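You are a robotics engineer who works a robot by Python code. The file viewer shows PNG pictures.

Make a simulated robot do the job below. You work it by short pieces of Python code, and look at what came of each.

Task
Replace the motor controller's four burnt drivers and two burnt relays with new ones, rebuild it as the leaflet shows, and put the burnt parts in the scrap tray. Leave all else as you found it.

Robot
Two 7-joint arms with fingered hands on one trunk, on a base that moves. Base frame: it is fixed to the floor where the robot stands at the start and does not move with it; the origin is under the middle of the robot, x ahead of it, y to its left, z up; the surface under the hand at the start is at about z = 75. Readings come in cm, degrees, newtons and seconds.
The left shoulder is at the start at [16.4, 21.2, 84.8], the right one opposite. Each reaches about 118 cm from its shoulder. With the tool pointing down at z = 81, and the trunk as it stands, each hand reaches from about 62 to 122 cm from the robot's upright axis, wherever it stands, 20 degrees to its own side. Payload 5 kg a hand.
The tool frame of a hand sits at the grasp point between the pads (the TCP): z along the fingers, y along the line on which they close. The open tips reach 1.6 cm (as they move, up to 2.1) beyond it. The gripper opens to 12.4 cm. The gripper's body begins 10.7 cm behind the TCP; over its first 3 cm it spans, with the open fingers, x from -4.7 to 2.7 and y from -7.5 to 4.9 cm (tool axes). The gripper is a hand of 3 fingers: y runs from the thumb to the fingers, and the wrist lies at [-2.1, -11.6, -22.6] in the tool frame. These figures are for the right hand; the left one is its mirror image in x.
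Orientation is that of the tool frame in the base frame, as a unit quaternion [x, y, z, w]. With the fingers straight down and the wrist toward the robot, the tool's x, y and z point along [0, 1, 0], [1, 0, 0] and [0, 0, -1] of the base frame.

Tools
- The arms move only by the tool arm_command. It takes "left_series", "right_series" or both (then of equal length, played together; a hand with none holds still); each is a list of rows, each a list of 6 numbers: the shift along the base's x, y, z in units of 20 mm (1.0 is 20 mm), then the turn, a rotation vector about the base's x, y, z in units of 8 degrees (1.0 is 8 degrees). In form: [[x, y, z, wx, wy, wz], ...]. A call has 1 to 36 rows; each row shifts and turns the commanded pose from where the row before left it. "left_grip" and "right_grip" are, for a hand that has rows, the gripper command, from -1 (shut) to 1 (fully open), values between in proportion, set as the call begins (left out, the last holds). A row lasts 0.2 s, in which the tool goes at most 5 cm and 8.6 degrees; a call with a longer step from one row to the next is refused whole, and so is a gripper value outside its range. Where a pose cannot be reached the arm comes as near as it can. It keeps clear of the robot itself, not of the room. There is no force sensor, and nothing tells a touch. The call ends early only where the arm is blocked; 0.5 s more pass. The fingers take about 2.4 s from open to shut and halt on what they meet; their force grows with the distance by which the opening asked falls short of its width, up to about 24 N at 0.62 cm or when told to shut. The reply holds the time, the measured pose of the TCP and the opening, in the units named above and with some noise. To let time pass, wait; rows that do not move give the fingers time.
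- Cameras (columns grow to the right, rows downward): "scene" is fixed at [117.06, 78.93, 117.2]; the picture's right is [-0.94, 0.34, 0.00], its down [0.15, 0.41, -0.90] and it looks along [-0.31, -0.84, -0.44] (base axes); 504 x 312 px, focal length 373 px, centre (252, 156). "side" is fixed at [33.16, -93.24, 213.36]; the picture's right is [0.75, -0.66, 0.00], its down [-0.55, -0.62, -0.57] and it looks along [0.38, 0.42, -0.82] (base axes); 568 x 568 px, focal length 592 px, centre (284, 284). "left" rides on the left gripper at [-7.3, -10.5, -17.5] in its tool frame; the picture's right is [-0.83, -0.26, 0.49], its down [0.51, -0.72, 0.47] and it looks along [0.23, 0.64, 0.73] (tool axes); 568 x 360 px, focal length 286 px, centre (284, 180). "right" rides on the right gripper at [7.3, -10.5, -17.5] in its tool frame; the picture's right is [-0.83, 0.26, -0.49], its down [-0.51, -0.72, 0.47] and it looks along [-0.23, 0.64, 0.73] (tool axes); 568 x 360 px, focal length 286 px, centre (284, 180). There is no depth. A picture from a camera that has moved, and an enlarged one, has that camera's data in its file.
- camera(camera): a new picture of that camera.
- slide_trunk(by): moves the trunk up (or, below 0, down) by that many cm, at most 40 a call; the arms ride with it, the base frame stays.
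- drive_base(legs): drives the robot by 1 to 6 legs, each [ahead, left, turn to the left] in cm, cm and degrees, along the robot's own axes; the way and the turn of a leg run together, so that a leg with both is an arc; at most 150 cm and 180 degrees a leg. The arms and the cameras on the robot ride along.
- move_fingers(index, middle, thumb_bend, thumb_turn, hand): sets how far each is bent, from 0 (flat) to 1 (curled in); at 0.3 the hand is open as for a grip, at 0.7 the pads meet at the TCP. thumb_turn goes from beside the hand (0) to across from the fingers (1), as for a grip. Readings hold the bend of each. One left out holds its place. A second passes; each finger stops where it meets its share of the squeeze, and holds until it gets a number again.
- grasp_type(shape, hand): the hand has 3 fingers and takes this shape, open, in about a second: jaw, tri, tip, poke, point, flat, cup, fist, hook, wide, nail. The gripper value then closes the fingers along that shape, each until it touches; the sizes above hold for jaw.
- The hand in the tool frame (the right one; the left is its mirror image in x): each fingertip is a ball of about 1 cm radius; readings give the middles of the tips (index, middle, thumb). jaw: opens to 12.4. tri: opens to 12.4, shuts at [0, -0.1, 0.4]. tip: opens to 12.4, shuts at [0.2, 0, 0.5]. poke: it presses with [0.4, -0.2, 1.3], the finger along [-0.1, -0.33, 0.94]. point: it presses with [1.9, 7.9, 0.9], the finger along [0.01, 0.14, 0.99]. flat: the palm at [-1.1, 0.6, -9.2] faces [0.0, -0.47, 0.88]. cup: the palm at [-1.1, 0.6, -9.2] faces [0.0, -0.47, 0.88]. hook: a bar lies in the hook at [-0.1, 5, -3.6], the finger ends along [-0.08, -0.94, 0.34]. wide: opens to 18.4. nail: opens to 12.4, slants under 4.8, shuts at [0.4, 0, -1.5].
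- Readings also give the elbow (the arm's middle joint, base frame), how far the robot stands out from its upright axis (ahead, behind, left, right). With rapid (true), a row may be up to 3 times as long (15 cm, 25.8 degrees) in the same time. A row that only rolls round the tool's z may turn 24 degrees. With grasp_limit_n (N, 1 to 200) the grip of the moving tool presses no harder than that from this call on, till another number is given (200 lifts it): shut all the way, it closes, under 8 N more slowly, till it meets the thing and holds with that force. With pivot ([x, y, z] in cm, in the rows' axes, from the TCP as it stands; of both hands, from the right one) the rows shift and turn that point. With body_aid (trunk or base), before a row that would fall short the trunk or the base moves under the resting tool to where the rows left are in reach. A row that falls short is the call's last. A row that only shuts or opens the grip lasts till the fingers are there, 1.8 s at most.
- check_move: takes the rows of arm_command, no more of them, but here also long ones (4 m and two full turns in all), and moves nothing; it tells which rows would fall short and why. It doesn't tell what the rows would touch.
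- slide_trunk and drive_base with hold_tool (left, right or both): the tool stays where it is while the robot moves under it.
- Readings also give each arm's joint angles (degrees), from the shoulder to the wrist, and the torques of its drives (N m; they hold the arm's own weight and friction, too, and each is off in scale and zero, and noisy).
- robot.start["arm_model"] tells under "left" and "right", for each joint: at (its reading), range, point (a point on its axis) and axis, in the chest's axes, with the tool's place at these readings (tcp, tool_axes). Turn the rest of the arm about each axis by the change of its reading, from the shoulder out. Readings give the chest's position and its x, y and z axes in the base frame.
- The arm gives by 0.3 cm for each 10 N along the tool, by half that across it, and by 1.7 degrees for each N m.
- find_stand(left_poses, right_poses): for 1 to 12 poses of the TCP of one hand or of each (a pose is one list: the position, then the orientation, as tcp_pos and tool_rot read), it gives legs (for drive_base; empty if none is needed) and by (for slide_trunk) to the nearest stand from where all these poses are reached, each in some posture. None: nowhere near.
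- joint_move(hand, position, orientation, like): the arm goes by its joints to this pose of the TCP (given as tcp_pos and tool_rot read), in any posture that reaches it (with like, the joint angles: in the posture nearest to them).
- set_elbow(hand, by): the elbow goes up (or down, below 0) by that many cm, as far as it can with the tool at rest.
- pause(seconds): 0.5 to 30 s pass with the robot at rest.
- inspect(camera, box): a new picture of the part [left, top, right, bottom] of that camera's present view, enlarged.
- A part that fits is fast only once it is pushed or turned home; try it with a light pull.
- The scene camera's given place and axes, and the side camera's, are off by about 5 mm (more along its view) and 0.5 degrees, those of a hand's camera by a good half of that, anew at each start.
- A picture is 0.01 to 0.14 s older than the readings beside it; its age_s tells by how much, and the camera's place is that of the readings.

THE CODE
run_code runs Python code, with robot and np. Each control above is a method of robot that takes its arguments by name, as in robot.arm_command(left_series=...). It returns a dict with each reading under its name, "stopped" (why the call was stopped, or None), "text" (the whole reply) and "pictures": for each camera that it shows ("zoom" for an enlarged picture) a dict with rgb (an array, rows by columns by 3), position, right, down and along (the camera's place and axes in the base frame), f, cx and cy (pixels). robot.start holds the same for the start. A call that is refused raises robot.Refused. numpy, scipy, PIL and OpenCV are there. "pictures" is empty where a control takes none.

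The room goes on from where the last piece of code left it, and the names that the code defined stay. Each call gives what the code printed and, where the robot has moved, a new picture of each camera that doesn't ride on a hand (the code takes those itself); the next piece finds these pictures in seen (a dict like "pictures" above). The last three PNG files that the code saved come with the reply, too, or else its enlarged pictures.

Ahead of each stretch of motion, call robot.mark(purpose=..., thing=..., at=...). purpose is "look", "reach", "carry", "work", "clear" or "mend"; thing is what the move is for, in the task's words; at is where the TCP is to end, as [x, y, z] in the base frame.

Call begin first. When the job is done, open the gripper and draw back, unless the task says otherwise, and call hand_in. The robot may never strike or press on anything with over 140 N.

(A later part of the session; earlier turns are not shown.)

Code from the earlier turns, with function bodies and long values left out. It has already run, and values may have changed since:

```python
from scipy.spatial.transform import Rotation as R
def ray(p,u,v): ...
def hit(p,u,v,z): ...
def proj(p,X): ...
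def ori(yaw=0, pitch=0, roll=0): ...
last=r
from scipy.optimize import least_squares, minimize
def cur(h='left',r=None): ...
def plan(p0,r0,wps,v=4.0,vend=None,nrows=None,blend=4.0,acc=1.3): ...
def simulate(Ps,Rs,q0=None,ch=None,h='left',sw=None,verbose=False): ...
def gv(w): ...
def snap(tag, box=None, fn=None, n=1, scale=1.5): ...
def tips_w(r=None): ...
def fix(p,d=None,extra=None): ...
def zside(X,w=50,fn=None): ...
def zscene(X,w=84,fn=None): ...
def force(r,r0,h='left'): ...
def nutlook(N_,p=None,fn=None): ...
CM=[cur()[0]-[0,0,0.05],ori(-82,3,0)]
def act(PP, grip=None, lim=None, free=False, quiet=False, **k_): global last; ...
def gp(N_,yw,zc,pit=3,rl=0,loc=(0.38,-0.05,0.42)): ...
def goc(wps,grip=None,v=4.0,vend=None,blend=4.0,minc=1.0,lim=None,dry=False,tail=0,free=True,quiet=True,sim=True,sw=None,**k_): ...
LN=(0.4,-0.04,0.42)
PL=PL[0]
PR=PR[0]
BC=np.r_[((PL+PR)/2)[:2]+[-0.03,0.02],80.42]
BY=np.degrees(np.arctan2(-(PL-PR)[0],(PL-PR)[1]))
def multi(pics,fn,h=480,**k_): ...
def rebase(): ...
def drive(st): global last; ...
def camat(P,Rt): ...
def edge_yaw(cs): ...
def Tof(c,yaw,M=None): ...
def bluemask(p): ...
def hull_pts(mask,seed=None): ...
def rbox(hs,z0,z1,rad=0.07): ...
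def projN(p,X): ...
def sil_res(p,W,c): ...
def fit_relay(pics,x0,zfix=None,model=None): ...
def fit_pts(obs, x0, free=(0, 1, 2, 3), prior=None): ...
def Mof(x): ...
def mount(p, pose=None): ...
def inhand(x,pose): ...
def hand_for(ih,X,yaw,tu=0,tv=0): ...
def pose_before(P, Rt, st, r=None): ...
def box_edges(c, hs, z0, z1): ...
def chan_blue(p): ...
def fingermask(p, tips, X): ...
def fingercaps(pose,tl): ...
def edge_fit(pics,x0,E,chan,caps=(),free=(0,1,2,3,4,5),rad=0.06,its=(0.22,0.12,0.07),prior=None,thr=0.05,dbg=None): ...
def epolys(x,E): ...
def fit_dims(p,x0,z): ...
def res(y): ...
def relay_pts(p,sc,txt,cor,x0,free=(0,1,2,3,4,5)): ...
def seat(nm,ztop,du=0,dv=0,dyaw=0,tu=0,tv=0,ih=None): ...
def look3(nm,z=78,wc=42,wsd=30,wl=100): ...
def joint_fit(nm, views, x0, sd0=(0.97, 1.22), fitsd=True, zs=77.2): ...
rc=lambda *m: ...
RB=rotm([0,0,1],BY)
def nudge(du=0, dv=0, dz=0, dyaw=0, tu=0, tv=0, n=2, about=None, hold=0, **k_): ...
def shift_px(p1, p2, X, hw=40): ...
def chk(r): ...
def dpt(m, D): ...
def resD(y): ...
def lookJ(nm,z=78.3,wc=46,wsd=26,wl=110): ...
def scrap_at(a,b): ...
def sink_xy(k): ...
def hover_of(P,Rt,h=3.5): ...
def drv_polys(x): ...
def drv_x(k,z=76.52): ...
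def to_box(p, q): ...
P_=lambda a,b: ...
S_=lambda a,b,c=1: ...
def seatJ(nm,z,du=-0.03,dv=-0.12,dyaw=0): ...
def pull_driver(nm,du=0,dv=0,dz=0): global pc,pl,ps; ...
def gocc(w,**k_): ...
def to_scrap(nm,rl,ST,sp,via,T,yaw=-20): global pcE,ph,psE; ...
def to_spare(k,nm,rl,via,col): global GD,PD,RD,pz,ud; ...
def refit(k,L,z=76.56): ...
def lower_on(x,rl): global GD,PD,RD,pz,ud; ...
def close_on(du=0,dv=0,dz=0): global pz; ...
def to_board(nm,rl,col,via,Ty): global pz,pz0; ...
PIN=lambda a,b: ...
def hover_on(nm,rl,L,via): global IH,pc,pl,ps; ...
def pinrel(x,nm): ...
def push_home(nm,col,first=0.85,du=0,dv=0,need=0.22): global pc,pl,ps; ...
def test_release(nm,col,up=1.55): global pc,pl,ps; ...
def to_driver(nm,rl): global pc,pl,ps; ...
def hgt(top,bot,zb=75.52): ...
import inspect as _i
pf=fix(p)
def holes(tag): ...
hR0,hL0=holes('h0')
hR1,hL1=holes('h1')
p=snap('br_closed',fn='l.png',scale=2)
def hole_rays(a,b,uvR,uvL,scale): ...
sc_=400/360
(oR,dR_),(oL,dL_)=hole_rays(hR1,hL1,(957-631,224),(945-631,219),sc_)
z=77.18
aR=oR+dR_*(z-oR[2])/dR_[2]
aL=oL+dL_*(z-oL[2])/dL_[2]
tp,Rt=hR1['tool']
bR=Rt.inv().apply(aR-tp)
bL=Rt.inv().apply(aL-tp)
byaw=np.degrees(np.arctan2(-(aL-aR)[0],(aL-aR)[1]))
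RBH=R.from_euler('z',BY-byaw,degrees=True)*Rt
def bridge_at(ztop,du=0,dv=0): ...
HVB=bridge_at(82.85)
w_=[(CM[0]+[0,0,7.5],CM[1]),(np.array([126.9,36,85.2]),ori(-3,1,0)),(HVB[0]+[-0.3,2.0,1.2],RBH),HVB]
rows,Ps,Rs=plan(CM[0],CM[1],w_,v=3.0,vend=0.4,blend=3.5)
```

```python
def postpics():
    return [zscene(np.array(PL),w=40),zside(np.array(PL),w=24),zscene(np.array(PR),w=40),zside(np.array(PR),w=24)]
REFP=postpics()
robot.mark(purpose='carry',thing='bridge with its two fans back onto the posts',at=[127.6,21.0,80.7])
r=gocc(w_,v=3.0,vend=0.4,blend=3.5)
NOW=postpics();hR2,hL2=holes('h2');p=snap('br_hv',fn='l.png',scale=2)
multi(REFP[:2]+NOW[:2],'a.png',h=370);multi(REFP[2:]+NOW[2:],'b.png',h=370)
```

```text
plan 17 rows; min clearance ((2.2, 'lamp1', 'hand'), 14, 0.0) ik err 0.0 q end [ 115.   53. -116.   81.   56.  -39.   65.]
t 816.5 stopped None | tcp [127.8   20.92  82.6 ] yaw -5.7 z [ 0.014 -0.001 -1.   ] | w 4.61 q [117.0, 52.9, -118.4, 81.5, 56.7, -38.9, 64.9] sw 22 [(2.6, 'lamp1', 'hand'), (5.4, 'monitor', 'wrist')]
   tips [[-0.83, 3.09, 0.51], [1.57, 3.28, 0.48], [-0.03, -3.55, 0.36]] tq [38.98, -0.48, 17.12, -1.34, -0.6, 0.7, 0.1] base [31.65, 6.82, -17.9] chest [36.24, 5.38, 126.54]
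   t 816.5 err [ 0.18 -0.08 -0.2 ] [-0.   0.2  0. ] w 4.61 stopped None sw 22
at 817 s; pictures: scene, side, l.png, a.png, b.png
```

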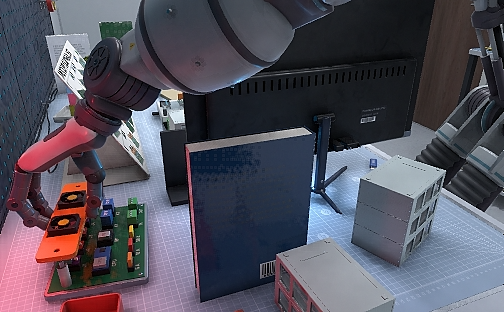

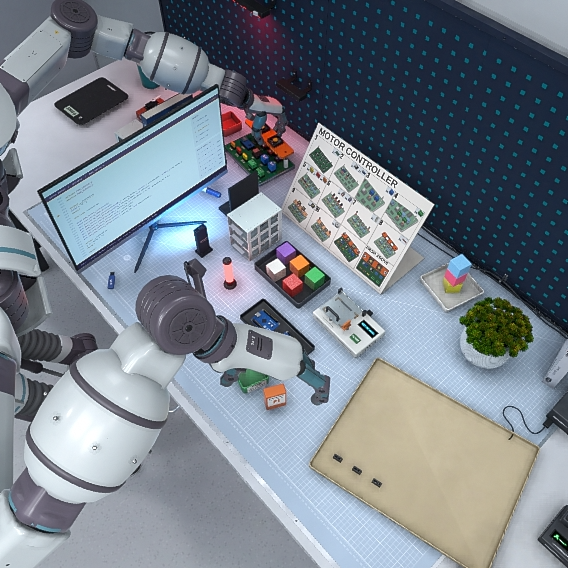

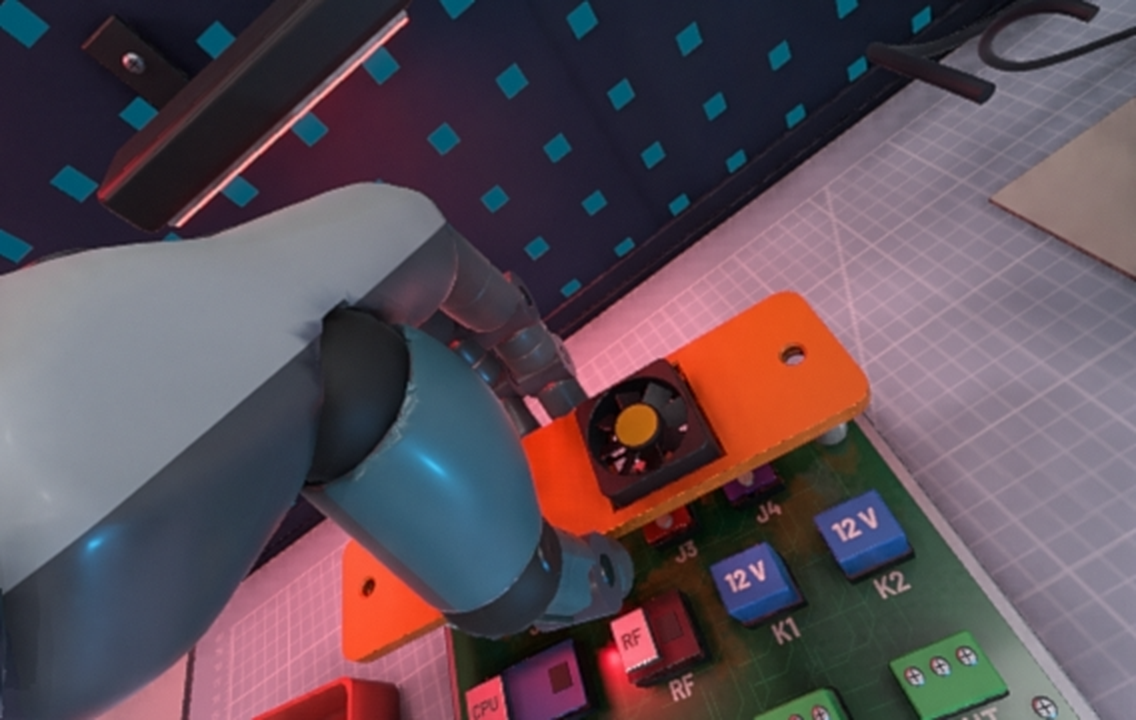

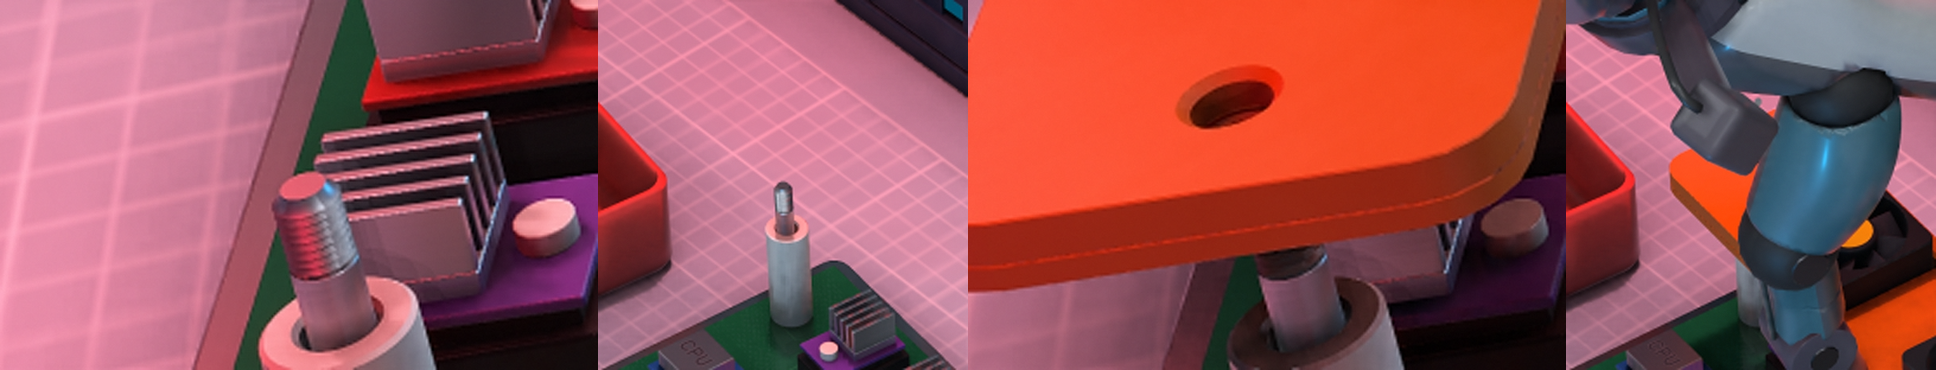

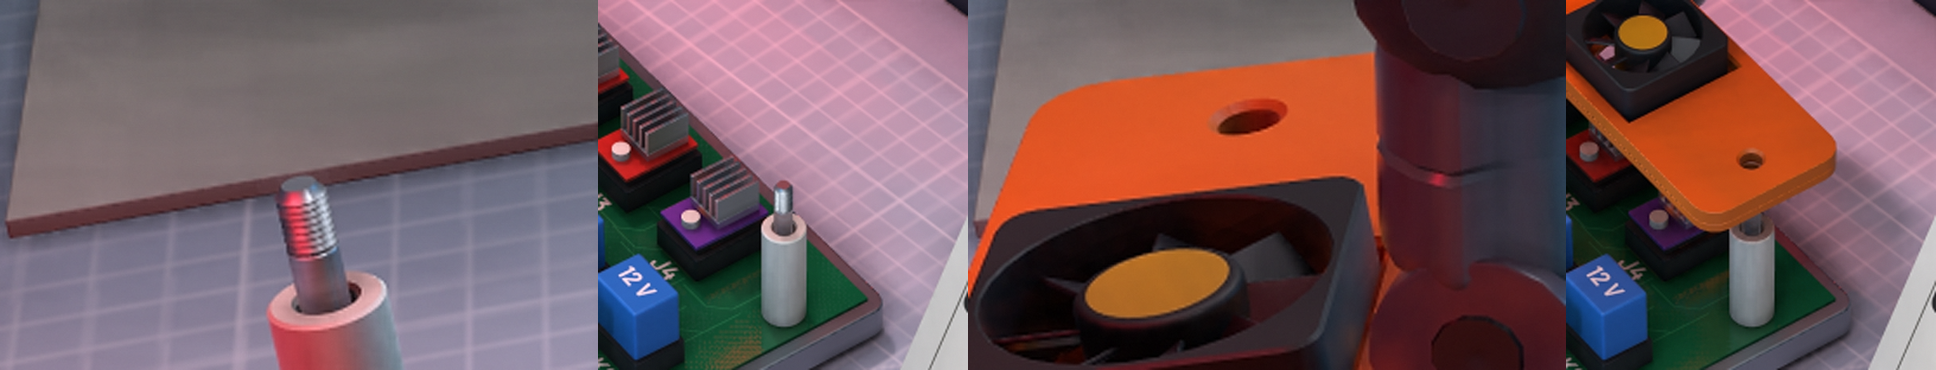

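```python
def offs(obs):
    # obs: (picture, post, shift in picture pixels, which)
    def res(y):
        out=[]
        for pic,P,sh,k in obs:
            d=RB@np.array([y[0 if k=='L' else 1],y[2],y[3 if k=='L' else 4]]);f=fix(pic)
            out+=list((proj(f,np.array(P)+d)-proj(f,np.array(P))-np.array(sh))*np.linalg.norm(np.array(P)-f['position'])/f['f']*100)
        out.append((y[3]-y[4])*20)
        return np.array(out)
    s=least_squares(res,[0,0,0,1,1]);print('uL %.2f uR %.2f v %.2f zL %.2f zR %.2f'%tuple(s.x),s.fun.round(1));return s.x
k1=370/312;k2=370/568
o=offs([(REFP[0],PL,np.array([261.5-302,96-187])/k1,'L'),(REFP[2],PR,np.array([281-301,116.5-185])/k1,'R'),(REFP[3],PR,np.array([0,160-185])/k2,'R')])
multi([REFP[3],NOW[3]],'a.png',h=900);multi([hR2,hL2],'b.png',h=500)
```

```text
uL 0.12 uR 0.03 v 0.02 zL 1.13 zR 1.00 [ 0.1  0.5  1.4  0.1  1.4 -1.1  2.5]
at 817 s; pictures: a.png, b.png
```

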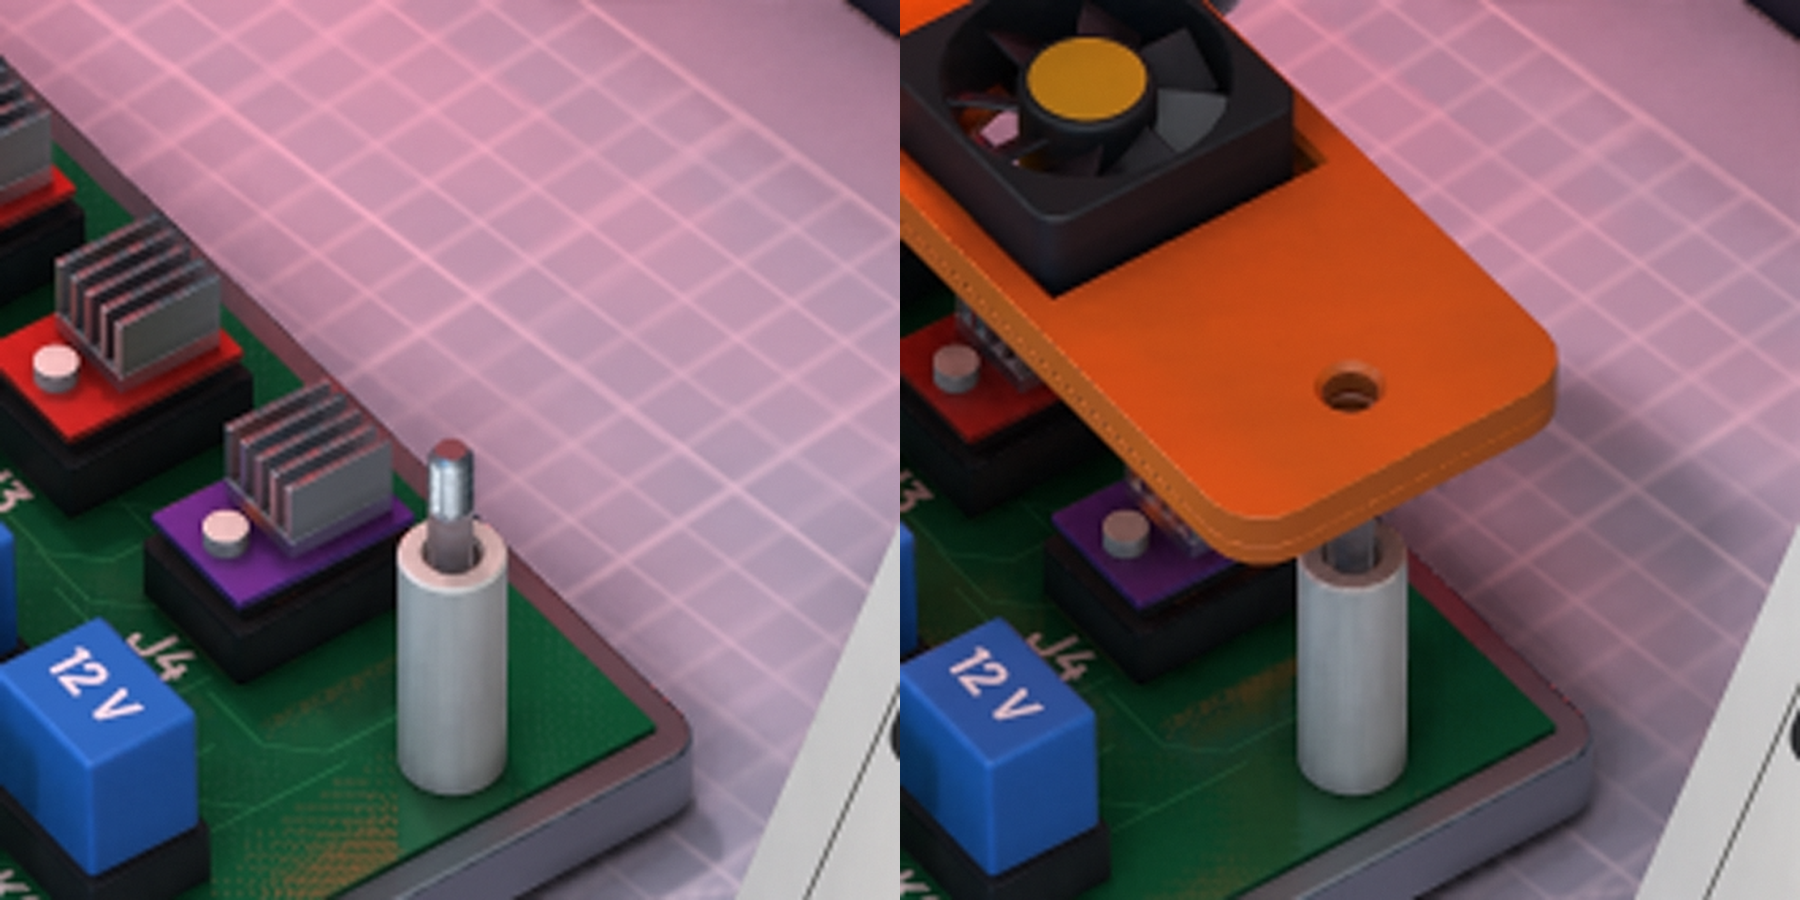

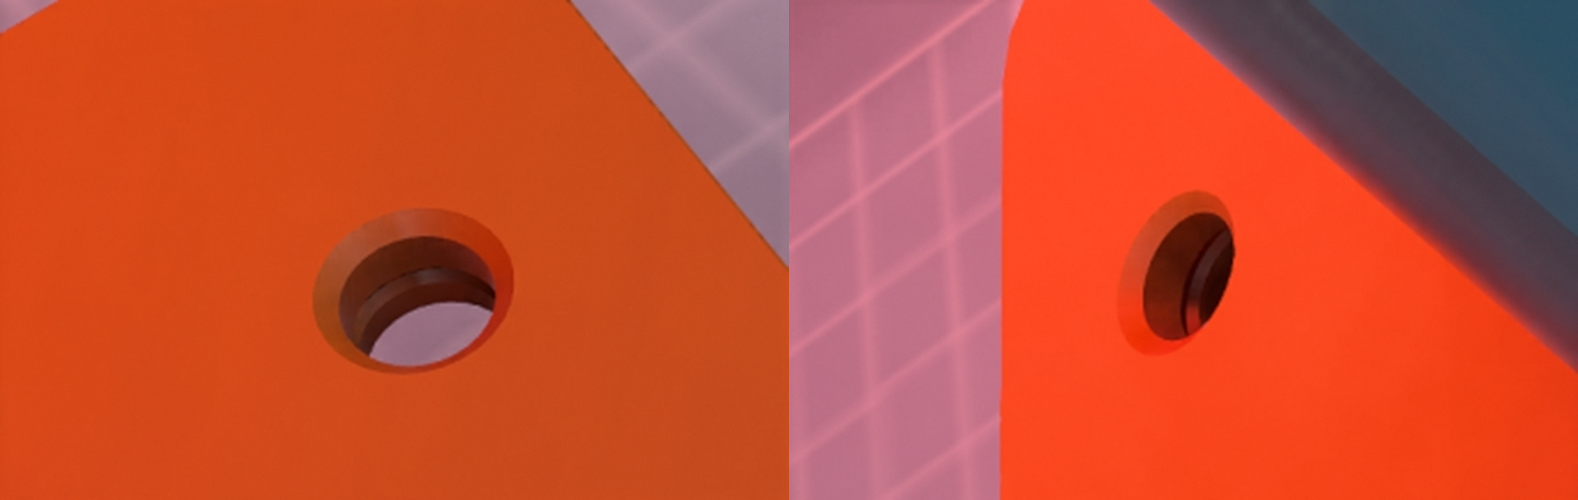

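```python
r0=last
cB=(np.array(PL)+np.array(PR))/2+[0,0,1]
P1_=(CM[0]+RB@[-0.075,-0.02,-0.25]);R1_=R.from_euler('z',0.25,degrees=True)*CM[1]
r=chk(act([(P1_,R1_),(P1_+[0,0,-0.3],R1_),(P1_+[0,0,-0.6],R1_)],quiet=True));print(force(r,r0).round(1),r['left_fingertips'])
NOW=postpics();hR3,hL3=holes('h3')
multi([NOW[0],NOW[2],NOW[3]],'a.png',h=450);multi([hR3,hL3],'b.png',h=500)
```

```text
t 817.6 err [-0.01 -0.07  0.05] [-0.   0.2 -0.2] w 4.61 stopped None sw 23
[-1.2  1.   0.8] [[-0.83, 3.09, 0.51], [1.57, 3.28, 0.48], [-0.13, -3.47, 0.37]]
at 818 s; pictures: scene, side, a.png, b.png
```

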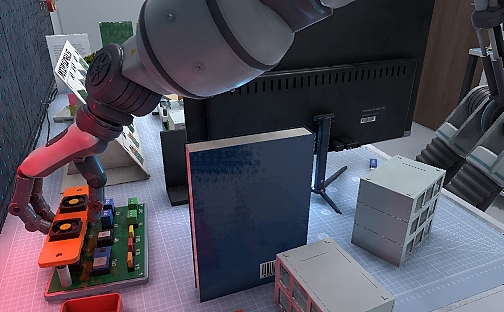

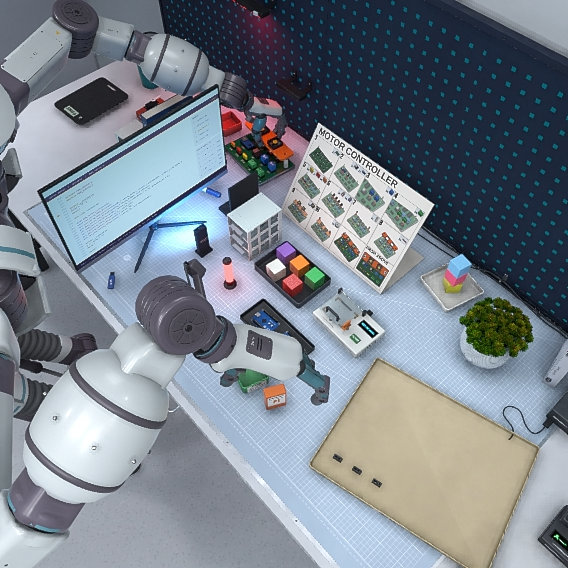

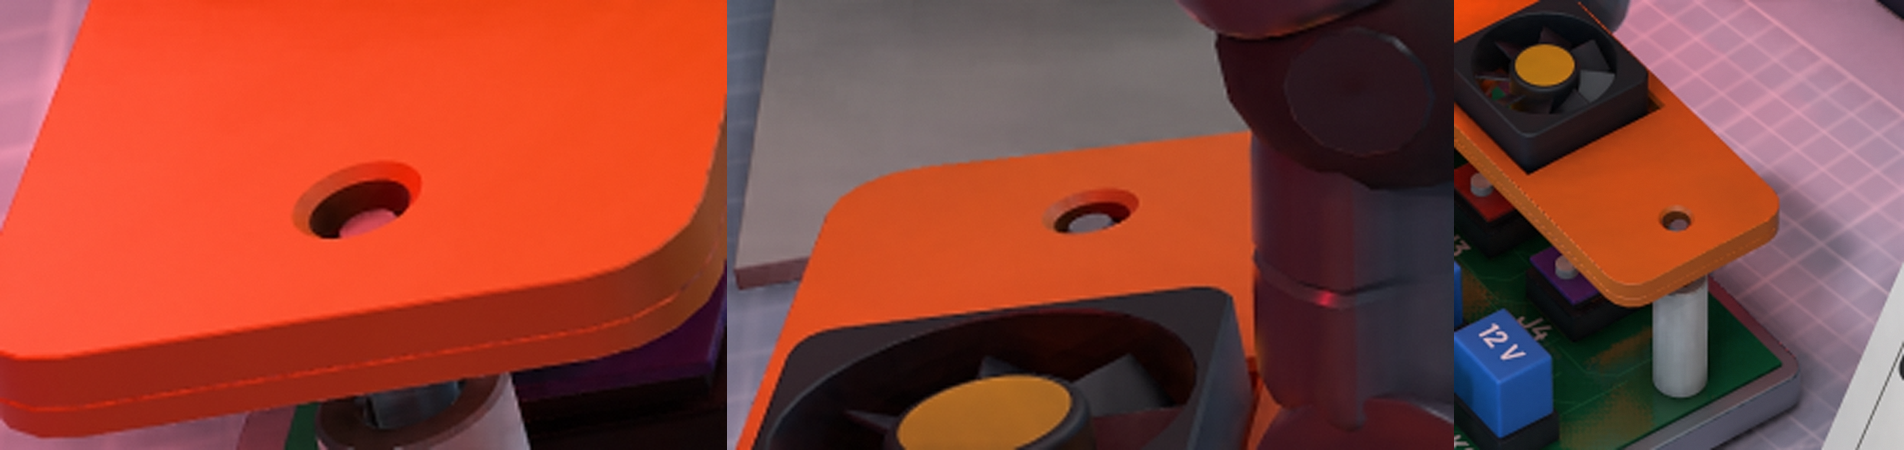

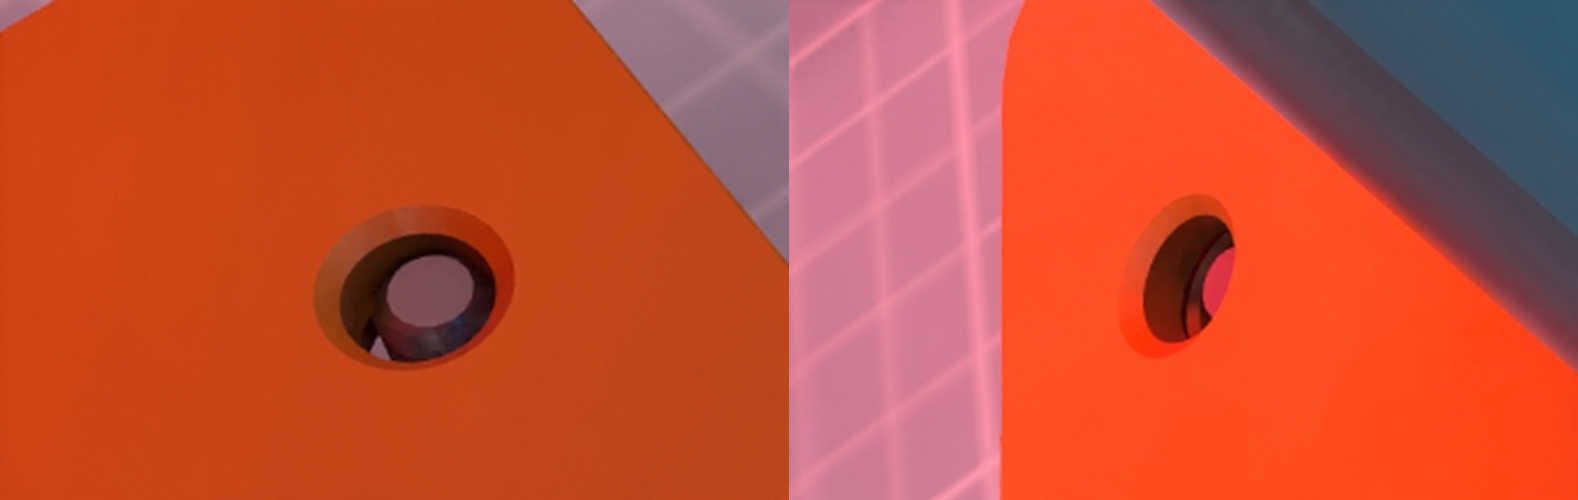

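```python
r=chk(nudge(0.03,0,-1.22,n=4,quiet=True));print(force(r,r0).round(1),r['left_fingertips'],cur()[0])
NOW=postpics();hR3,hL3=holes('h3')
multi([NOW[0],NOW[2],NOW[3]],'a.png',h=450);multi([hR3,hL3],'b.png',h=500)
```

```text
t 818.6 err [-0.02  0.01  0.13] [-0.   0.2 -0.2] w 4.56 stopped None sw 23
[-1.   0.7  1. ] [[-0.88, 3.06, 0.44], [1.56, 3.16, 0.49], [-0.05, -3.45, 0.41]] [127.61  20.97  80.79]
at 819 s; pictures: scene, side, a.png, b.png
```

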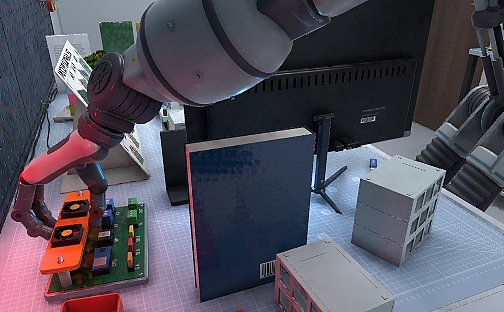

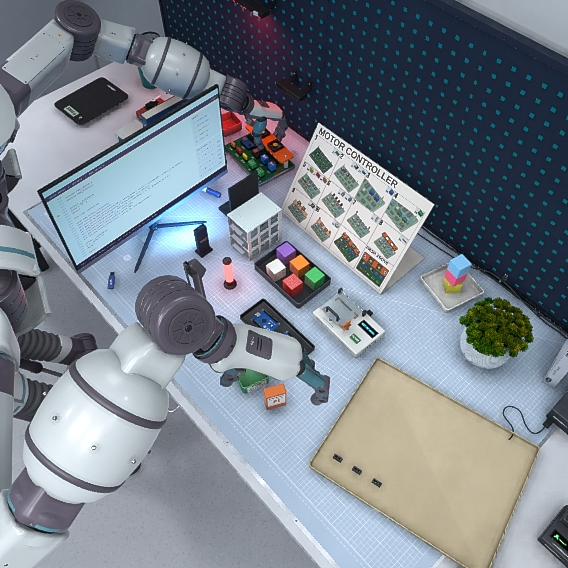

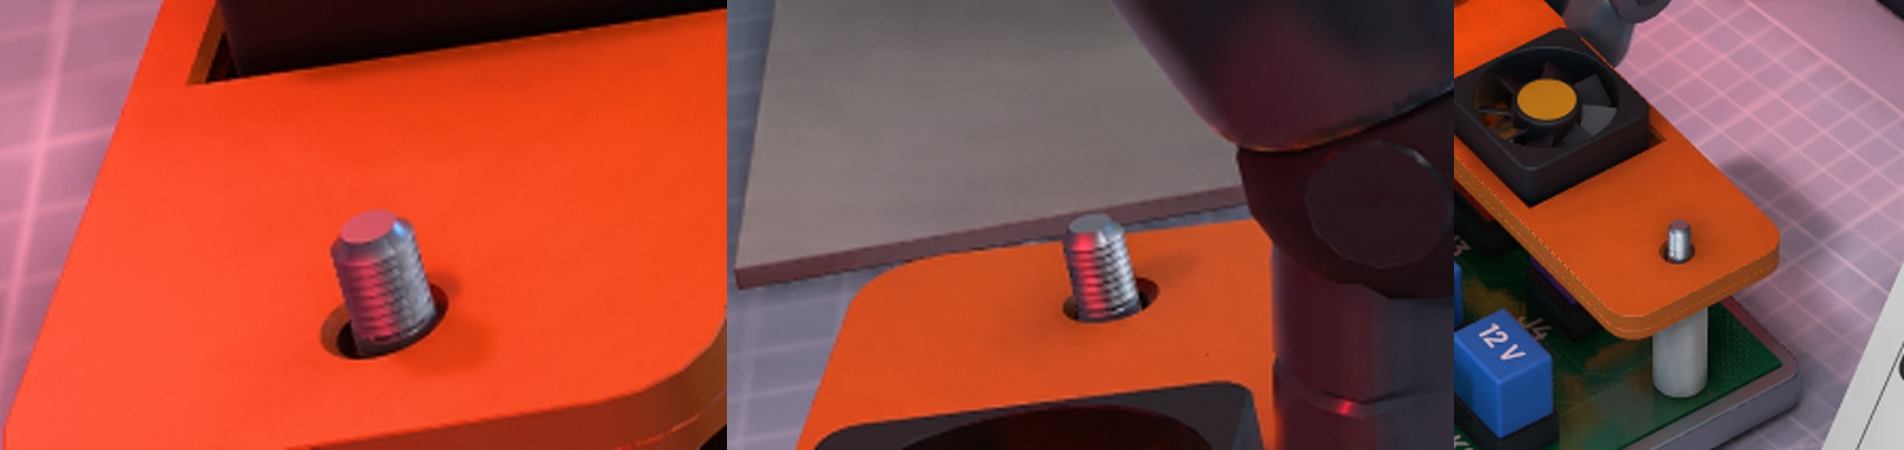

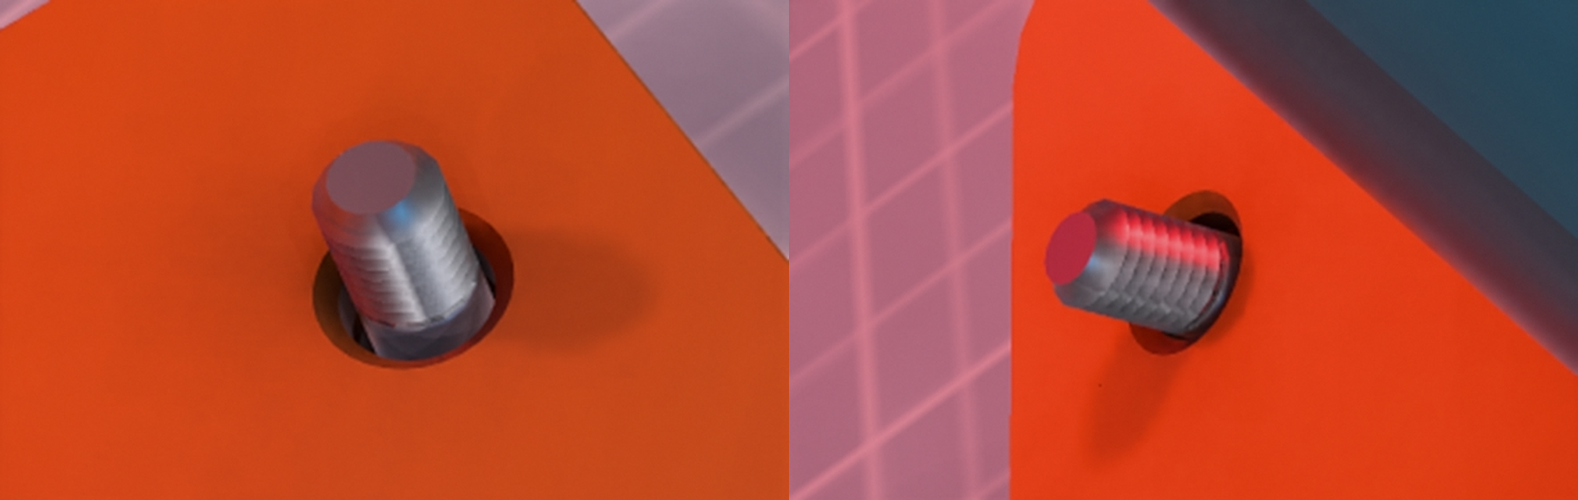

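```python
robot.mark(purpose='clear',thing='bridge on the posts',at=list(map(float,CM[0].round(1))))
r=chk(act([tuple(CM)],grip=gv(6.4),quiet=True))
NOW2=postpics();print(shift_px(NOW[0],NOW2[0],np.array(PL)+[1.5,1.5,-0.9],50),shift_px(NOW[3],NOW2[3],np.array(PR)+[-2,-1.8,-0.9],50))
multi([NOW2[0],NOW2[2],NOW2[3]],'a.png',h=450)
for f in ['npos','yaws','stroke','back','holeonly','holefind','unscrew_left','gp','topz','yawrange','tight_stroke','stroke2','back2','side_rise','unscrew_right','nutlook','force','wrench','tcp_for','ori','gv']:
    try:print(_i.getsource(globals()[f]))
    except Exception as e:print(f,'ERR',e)
```

```text
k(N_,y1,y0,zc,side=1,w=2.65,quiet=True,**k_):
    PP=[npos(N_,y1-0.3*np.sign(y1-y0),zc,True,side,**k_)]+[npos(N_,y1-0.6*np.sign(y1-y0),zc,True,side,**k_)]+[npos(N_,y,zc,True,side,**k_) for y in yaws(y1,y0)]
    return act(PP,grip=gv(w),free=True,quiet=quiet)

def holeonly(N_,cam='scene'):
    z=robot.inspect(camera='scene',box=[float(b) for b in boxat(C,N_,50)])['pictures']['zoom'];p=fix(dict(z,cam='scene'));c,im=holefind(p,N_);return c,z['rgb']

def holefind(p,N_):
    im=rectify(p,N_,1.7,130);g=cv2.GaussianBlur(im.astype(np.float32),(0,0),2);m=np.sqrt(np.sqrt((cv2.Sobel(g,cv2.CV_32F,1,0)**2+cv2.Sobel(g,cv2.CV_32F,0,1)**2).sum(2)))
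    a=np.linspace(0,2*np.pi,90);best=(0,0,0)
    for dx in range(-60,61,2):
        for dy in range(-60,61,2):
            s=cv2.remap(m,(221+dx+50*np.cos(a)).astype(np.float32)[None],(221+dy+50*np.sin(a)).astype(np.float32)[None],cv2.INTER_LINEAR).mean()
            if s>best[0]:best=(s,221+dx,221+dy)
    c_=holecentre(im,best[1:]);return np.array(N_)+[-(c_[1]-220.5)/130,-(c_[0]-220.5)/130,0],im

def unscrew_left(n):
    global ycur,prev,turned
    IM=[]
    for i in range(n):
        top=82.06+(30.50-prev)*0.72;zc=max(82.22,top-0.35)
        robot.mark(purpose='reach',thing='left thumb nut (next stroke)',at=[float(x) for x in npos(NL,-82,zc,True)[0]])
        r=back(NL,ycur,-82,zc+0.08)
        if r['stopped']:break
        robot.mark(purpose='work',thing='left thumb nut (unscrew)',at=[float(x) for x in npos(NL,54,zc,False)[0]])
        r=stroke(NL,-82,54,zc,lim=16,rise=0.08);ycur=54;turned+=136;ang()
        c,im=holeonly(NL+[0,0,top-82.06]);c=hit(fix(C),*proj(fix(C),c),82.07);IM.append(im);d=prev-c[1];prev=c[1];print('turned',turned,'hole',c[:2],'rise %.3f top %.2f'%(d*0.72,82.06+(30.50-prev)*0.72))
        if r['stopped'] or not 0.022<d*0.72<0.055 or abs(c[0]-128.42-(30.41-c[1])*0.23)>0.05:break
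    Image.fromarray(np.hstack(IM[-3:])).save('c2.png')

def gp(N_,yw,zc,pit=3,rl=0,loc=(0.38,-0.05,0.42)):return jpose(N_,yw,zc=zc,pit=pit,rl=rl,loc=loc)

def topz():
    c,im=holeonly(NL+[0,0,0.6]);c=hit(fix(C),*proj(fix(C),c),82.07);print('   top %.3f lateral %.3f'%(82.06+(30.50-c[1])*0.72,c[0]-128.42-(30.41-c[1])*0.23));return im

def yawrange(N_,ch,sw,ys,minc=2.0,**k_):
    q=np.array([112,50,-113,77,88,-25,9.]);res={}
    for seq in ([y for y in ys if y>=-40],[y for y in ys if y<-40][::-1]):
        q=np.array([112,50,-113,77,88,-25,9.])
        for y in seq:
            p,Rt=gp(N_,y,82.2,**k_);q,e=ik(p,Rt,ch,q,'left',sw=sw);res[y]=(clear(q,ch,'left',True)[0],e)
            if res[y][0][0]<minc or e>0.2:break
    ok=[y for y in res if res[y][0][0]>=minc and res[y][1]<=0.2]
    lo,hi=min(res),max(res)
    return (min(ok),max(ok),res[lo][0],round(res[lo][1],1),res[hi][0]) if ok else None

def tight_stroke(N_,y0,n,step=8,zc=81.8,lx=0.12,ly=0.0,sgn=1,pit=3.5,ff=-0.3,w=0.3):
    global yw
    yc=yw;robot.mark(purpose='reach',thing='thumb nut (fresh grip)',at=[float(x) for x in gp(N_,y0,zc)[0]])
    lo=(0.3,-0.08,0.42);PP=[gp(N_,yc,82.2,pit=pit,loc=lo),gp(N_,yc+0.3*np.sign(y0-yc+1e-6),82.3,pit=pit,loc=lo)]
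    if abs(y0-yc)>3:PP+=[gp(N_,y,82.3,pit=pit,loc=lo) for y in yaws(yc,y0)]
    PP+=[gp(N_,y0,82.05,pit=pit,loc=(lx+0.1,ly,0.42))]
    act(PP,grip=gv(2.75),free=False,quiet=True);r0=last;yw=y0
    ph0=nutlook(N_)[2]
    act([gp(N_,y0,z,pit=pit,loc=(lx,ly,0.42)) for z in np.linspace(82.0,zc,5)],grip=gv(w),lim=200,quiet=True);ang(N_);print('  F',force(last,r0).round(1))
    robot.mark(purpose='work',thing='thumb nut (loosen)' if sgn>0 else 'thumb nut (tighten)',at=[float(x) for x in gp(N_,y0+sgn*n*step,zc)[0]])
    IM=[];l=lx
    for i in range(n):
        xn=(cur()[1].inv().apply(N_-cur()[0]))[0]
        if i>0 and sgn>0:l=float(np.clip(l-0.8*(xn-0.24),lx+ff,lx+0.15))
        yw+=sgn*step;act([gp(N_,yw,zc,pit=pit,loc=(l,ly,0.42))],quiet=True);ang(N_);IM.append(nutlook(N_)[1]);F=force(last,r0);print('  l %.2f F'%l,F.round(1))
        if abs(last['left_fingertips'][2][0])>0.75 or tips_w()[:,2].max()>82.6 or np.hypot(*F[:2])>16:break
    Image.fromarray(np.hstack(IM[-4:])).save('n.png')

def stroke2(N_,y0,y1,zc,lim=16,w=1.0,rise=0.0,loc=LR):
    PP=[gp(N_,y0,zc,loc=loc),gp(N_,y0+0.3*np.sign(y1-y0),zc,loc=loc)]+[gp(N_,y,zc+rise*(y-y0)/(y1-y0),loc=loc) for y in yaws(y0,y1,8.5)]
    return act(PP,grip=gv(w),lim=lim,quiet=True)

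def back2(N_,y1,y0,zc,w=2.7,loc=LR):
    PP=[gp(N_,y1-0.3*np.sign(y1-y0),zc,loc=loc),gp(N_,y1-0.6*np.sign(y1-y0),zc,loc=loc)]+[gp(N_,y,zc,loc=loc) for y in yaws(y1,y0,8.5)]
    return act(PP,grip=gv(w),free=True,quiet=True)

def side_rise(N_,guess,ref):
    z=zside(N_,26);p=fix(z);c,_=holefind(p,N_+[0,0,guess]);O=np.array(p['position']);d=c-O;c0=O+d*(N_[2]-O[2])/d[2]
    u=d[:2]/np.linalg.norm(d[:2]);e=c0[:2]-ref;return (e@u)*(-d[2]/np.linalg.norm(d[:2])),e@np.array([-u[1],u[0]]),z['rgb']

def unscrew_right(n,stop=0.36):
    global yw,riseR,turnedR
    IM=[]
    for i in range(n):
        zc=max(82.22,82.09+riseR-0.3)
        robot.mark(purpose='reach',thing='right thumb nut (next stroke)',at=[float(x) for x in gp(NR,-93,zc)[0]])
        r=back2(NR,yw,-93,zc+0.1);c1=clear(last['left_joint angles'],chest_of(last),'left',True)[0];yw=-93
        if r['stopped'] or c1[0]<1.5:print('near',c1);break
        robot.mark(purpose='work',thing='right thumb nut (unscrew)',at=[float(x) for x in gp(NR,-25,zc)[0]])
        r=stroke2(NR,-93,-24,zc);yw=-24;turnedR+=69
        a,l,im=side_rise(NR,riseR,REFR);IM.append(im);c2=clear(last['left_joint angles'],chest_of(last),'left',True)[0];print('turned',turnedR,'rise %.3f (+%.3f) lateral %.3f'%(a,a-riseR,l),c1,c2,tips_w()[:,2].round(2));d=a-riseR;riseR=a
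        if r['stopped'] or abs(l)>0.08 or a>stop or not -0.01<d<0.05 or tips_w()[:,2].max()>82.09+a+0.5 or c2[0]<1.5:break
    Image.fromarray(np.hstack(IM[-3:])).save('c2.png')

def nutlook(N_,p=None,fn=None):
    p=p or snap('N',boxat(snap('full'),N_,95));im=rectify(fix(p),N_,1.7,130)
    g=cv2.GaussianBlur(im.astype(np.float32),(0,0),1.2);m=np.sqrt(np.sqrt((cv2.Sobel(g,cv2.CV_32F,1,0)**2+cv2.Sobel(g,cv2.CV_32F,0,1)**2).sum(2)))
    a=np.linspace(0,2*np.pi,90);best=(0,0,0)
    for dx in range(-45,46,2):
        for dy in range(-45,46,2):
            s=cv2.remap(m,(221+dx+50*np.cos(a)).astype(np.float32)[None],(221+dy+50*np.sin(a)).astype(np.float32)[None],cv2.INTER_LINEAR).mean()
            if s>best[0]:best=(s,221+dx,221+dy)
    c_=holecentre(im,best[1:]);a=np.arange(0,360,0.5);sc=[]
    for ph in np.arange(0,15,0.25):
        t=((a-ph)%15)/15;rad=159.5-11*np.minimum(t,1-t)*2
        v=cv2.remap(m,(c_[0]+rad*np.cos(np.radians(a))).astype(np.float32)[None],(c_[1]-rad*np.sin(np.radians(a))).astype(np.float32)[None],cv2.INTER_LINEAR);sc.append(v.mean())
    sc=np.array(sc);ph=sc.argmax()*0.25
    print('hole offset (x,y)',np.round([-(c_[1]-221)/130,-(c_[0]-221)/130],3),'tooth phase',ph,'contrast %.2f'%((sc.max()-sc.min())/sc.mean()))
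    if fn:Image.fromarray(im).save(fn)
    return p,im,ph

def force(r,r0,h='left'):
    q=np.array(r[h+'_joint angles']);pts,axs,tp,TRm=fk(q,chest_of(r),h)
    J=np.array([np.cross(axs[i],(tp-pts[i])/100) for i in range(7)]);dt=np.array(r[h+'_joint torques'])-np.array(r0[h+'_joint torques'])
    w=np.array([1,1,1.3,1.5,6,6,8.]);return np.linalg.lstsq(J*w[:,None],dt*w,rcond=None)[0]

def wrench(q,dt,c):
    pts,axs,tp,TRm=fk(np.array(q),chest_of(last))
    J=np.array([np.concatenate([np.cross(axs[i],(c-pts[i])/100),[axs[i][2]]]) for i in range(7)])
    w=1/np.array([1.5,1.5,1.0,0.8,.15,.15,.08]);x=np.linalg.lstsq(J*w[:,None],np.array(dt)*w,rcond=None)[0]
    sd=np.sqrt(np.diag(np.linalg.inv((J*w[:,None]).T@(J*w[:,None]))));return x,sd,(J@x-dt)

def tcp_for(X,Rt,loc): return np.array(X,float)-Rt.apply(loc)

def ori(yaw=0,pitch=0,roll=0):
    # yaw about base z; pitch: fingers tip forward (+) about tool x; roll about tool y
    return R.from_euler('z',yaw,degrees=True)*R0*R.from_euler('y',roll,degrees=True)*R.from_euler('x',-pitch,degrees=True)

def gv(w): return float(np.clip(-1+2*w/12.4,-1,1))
at 820 s; pictures: scene, side, a.png
```

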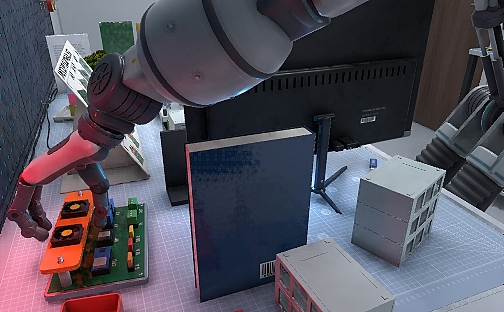

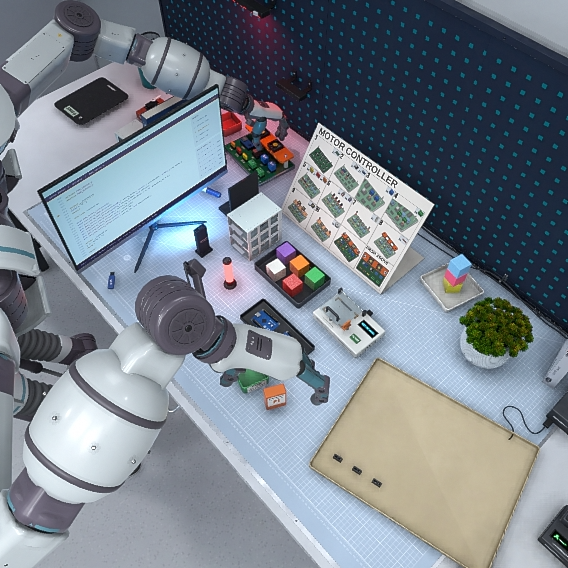

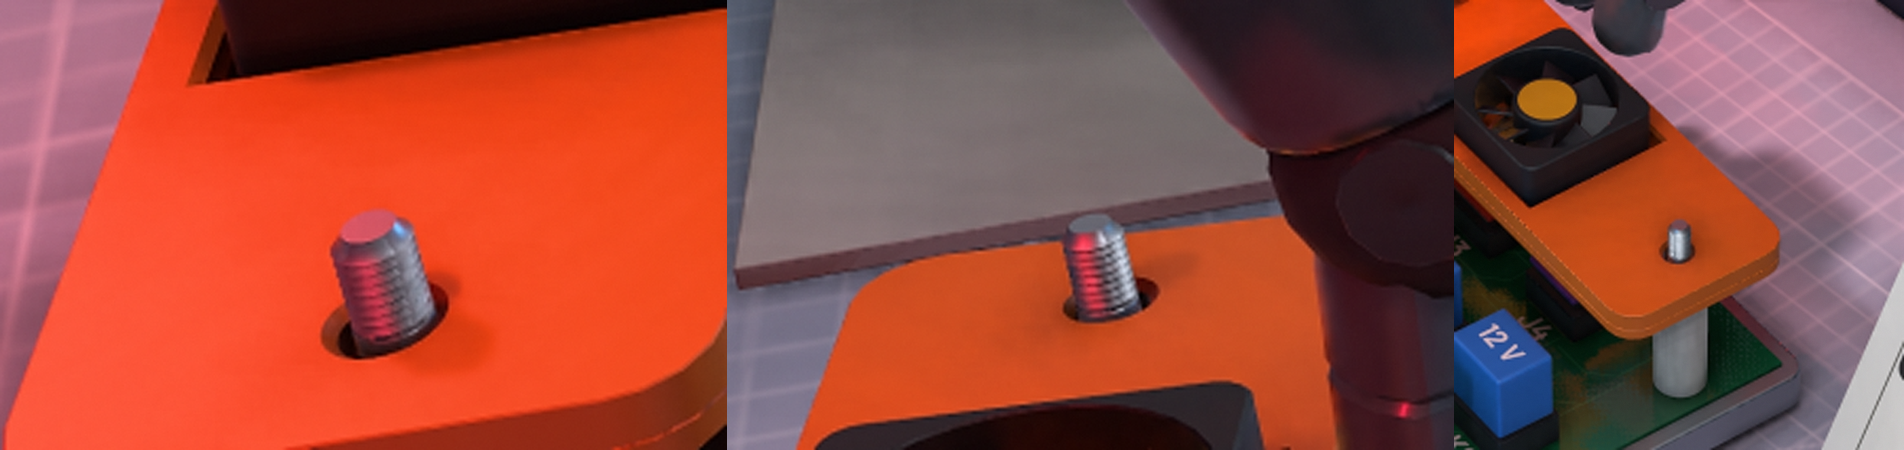

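```python
print(last['t'],last['left_grip_width'],cur()[0])
for k in ['NL','NR','REFR','P1','P2','LN','LR','LP','LT','LOC']:print(k,globals().get(k))
```

```text
820.0 6.36 [127.59  20.81  80.56]
NL [128.39  30.54  82.07]
NR [126.52  11.83  82.09]
REFR [126.561  11.805]
P1 [127.049  49.918  76.34 ]
P2 [127.004  64.942  76.34 ]
LN (0.4, -0.04, 0.42)
LR (0.33, -0.08, 0.42)
LP (-0.12, -0.05, 0.42)
LT (0.15, -0.1, 0.42)
LOC (0.3, -0.15, 0.42)
at 820 s; pictures: none, as the robot has not moved
```

```python
N1=np.array([126.95,49.92,76.42])
G1=gp(N1,0,76.4,loc=LN)
robot.mark(purpose='reach',thing='first thumb nut',at=list(map(float,G1[0].round(1))))
# the grip narrows only once the fingers are above the bridge
r=chk(goc([(CM[0]+[-0.2,0.1,3.6],CM[1])],v=3,vend=2.0,free=False,sim=True,quiet=True,dry=False)) if False else None
w_=[(CM[0]+[-0.25,0.0,4.2],CM[1]),(np.array([126.9,35,85.6]),ori(-2.5,2,0)),(G1[0]+[0,-1.5,7.5],G1[1]),(G1[0]+[0,0,3.2],G1[1])]
rows,Ps,Rs=plan(CM[0],CM[1],w_,v=4.0,vend=0.5,blend=3)
print(simulate(Ps,Rs,verbose=True));print(robot.check_move(left_series=rows)['text'])
```

```text
1 [127.55   20.957  82.095] [ 116.   53. -119.   81.   56.  -38.   66.] 0.0 23 [(3.0, 'lamp1', 'hand'), (5.3, 'monitor', 'wrist')]
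2 [127.4    21.458  84.337] [ 118.   54. -119.   83.   57.  -40.   64.] 0.0 22 [(2.0, 'lamp1', 'hand'), (5.5, 'monitor', 'wrist')]
3 [127.255  24.73   85.059] [ 119.   57. -119.   84.   58.  -39.   63.] 0.0 22 [(1.9, 'lamp1', 'hand'), (6.0, 'monitor', 'cam')]
4 [127.118  28.698  85.268] [ 120.   60. -120.   84.   59.  -38.   60.] 0.0 22 [(2.7, 'lamp1', 'hand'), (5.8, 'book', 'wrist')]
5 [126.982  32.666  85.472] [ 120.   63. -120.   83.   60.  -36.   58.] 0.0 22 [(4.6, 'book', 'wrist'), (5.5, 'lamp1', 'hand')]
6 [126.915  36.628  85.417] [ 121.   65. -120.   82.   61.  -35.   54.] 0.0 22 [(4.3, 'book', 'wrist'), (8.1, 'wall', 'hand')]
7 [126.929  40.585  85.052] [ 120.   68. -121.   81.   63.  -33.   51.] 0.0 22 [(3.8, 'book', 'cam'), (8.1, 'wall', 'hand')]
8 [126.949  44.44   84.673] [ 120.   69. -121.   79.   66.  -31.   47.] 0.0 23 [(2.9, 'book', 'cam'), (7.9, 'redbox', 'thumb')]
9 [126.964  47.362  84.035] [ 120.   70. -122.   77.   69.  -29.   44.] 0.0 24 [(2.6, 'book', 'cam'), (7.2, 'redbox', 'thumb')]
10 [126.968  48.68   82.409] [ 118.   70. -122.   75.   70.  -26.   42.] 0.0 25 [(2.3, 'book', 'cam'), (5.8, 'redbox', 'thumb')]
11 [126.968  49.229  80.855] [ 116.   69. -122.   73.   70.  -25.   42.] 0.0 27 [(2.5, 'book', 'cam'), (4.7, 'redbox', 'thumb')]
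12 [126.968  49.52   80.022] [ 116.   69. -123.   72.   71.  -24.   42.] 0.0 28 [(2.6, 'book', 'cam'), (4.1, 'redbox', 'thumb')]
(array([ 115.635,   69.07 , -122.667,   72.406,   70.685,  -23.539,   42.353]), ((1.9, 'lamp1', 'hand'), 3, 0.0), 0.0)
every row is in reach
left fingertips at the last pose, as now bent (base frame): [[131.1, 48.6, 79.8], [131.1, 51.0, 79.8], [122.7, 49.5, 79.5]]
at 820 s; pictures: scene, side
```

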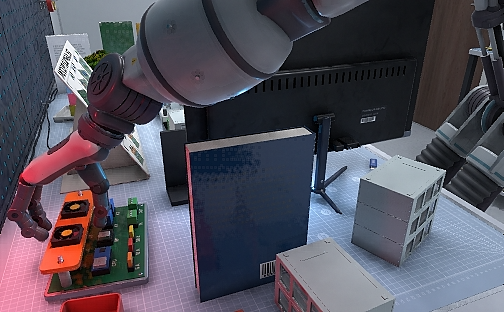

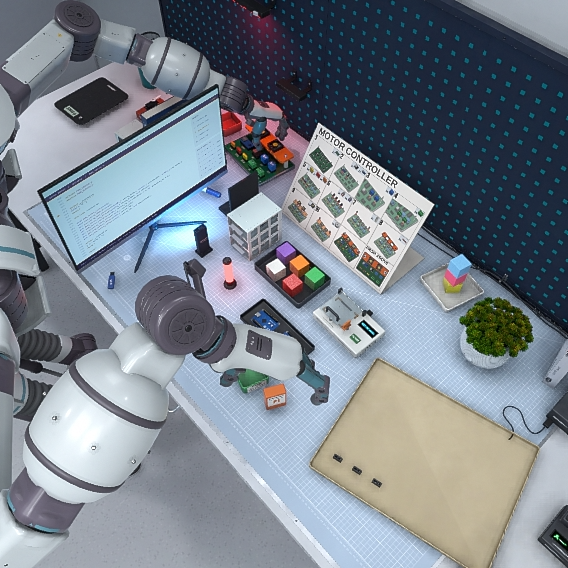

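```python
YP=-12
G1=gp(N1,YP,76.4,loc=LN)
robot.mark(purpose='reach',thing='first thumb nut',at=list(map(float,G1[0].round(1))))
w_=[(CM[0]+[-0.4,0.0,4.0],CM[1]),(np.array([126.9,35,85.8]),ori(-6,2,0)),(G1[0]+[0,-1.0,8.2],G1[1]),(G1[0]+[0,0,3.2],G1[1])]
r=gocc(w_,v=4.0,vend=0.5,blend=3)
p=snap('n1_hover',fn='l.png',scale=2)
pz,im,ph=nutlook(N1,fn='n.png')
```

```text
plan 13 rows; min clearance ((2.0, 'lamp1', 'hand'), 3, 0.0) ik err 0.0 q end [ 112.   70. -118.   69.   97.  -21.    6.]
t 823.0 stopped None | tcp [126.85  49.58  80.13] yaw -12.0 z [ 0.052 -0.01  -0.999] | w 6.4 q [113.6, 69.5, -120.3, 69.1, 96.9, -20.1, 6.5] sw 27 [(3.3, 'book', 'cam'), (4.1, 'redbox', 'thumb')]
   tips [[-0.89, 4.15, 0.48], [1.51, 4.14, 0.51], [0.04, -4.25, 0.41]] tq [29.1, -0.32, 14.32, -2.57, 0.03, 1.29, 0.11] base [31.65, 6.82, -17.9] chest [36.14, 5.38, 126.77]
   t 823.0 err [-0.03  0.05  0.11] [ 0.1 -0.  -0. ] w 6.4 stopped None sw 27
hole offset (x,y) [-0.354 -0.069] tooth phase 14.75 contrast 0.42
at 823 s; pictures: scene, side, l.png, n.png
```

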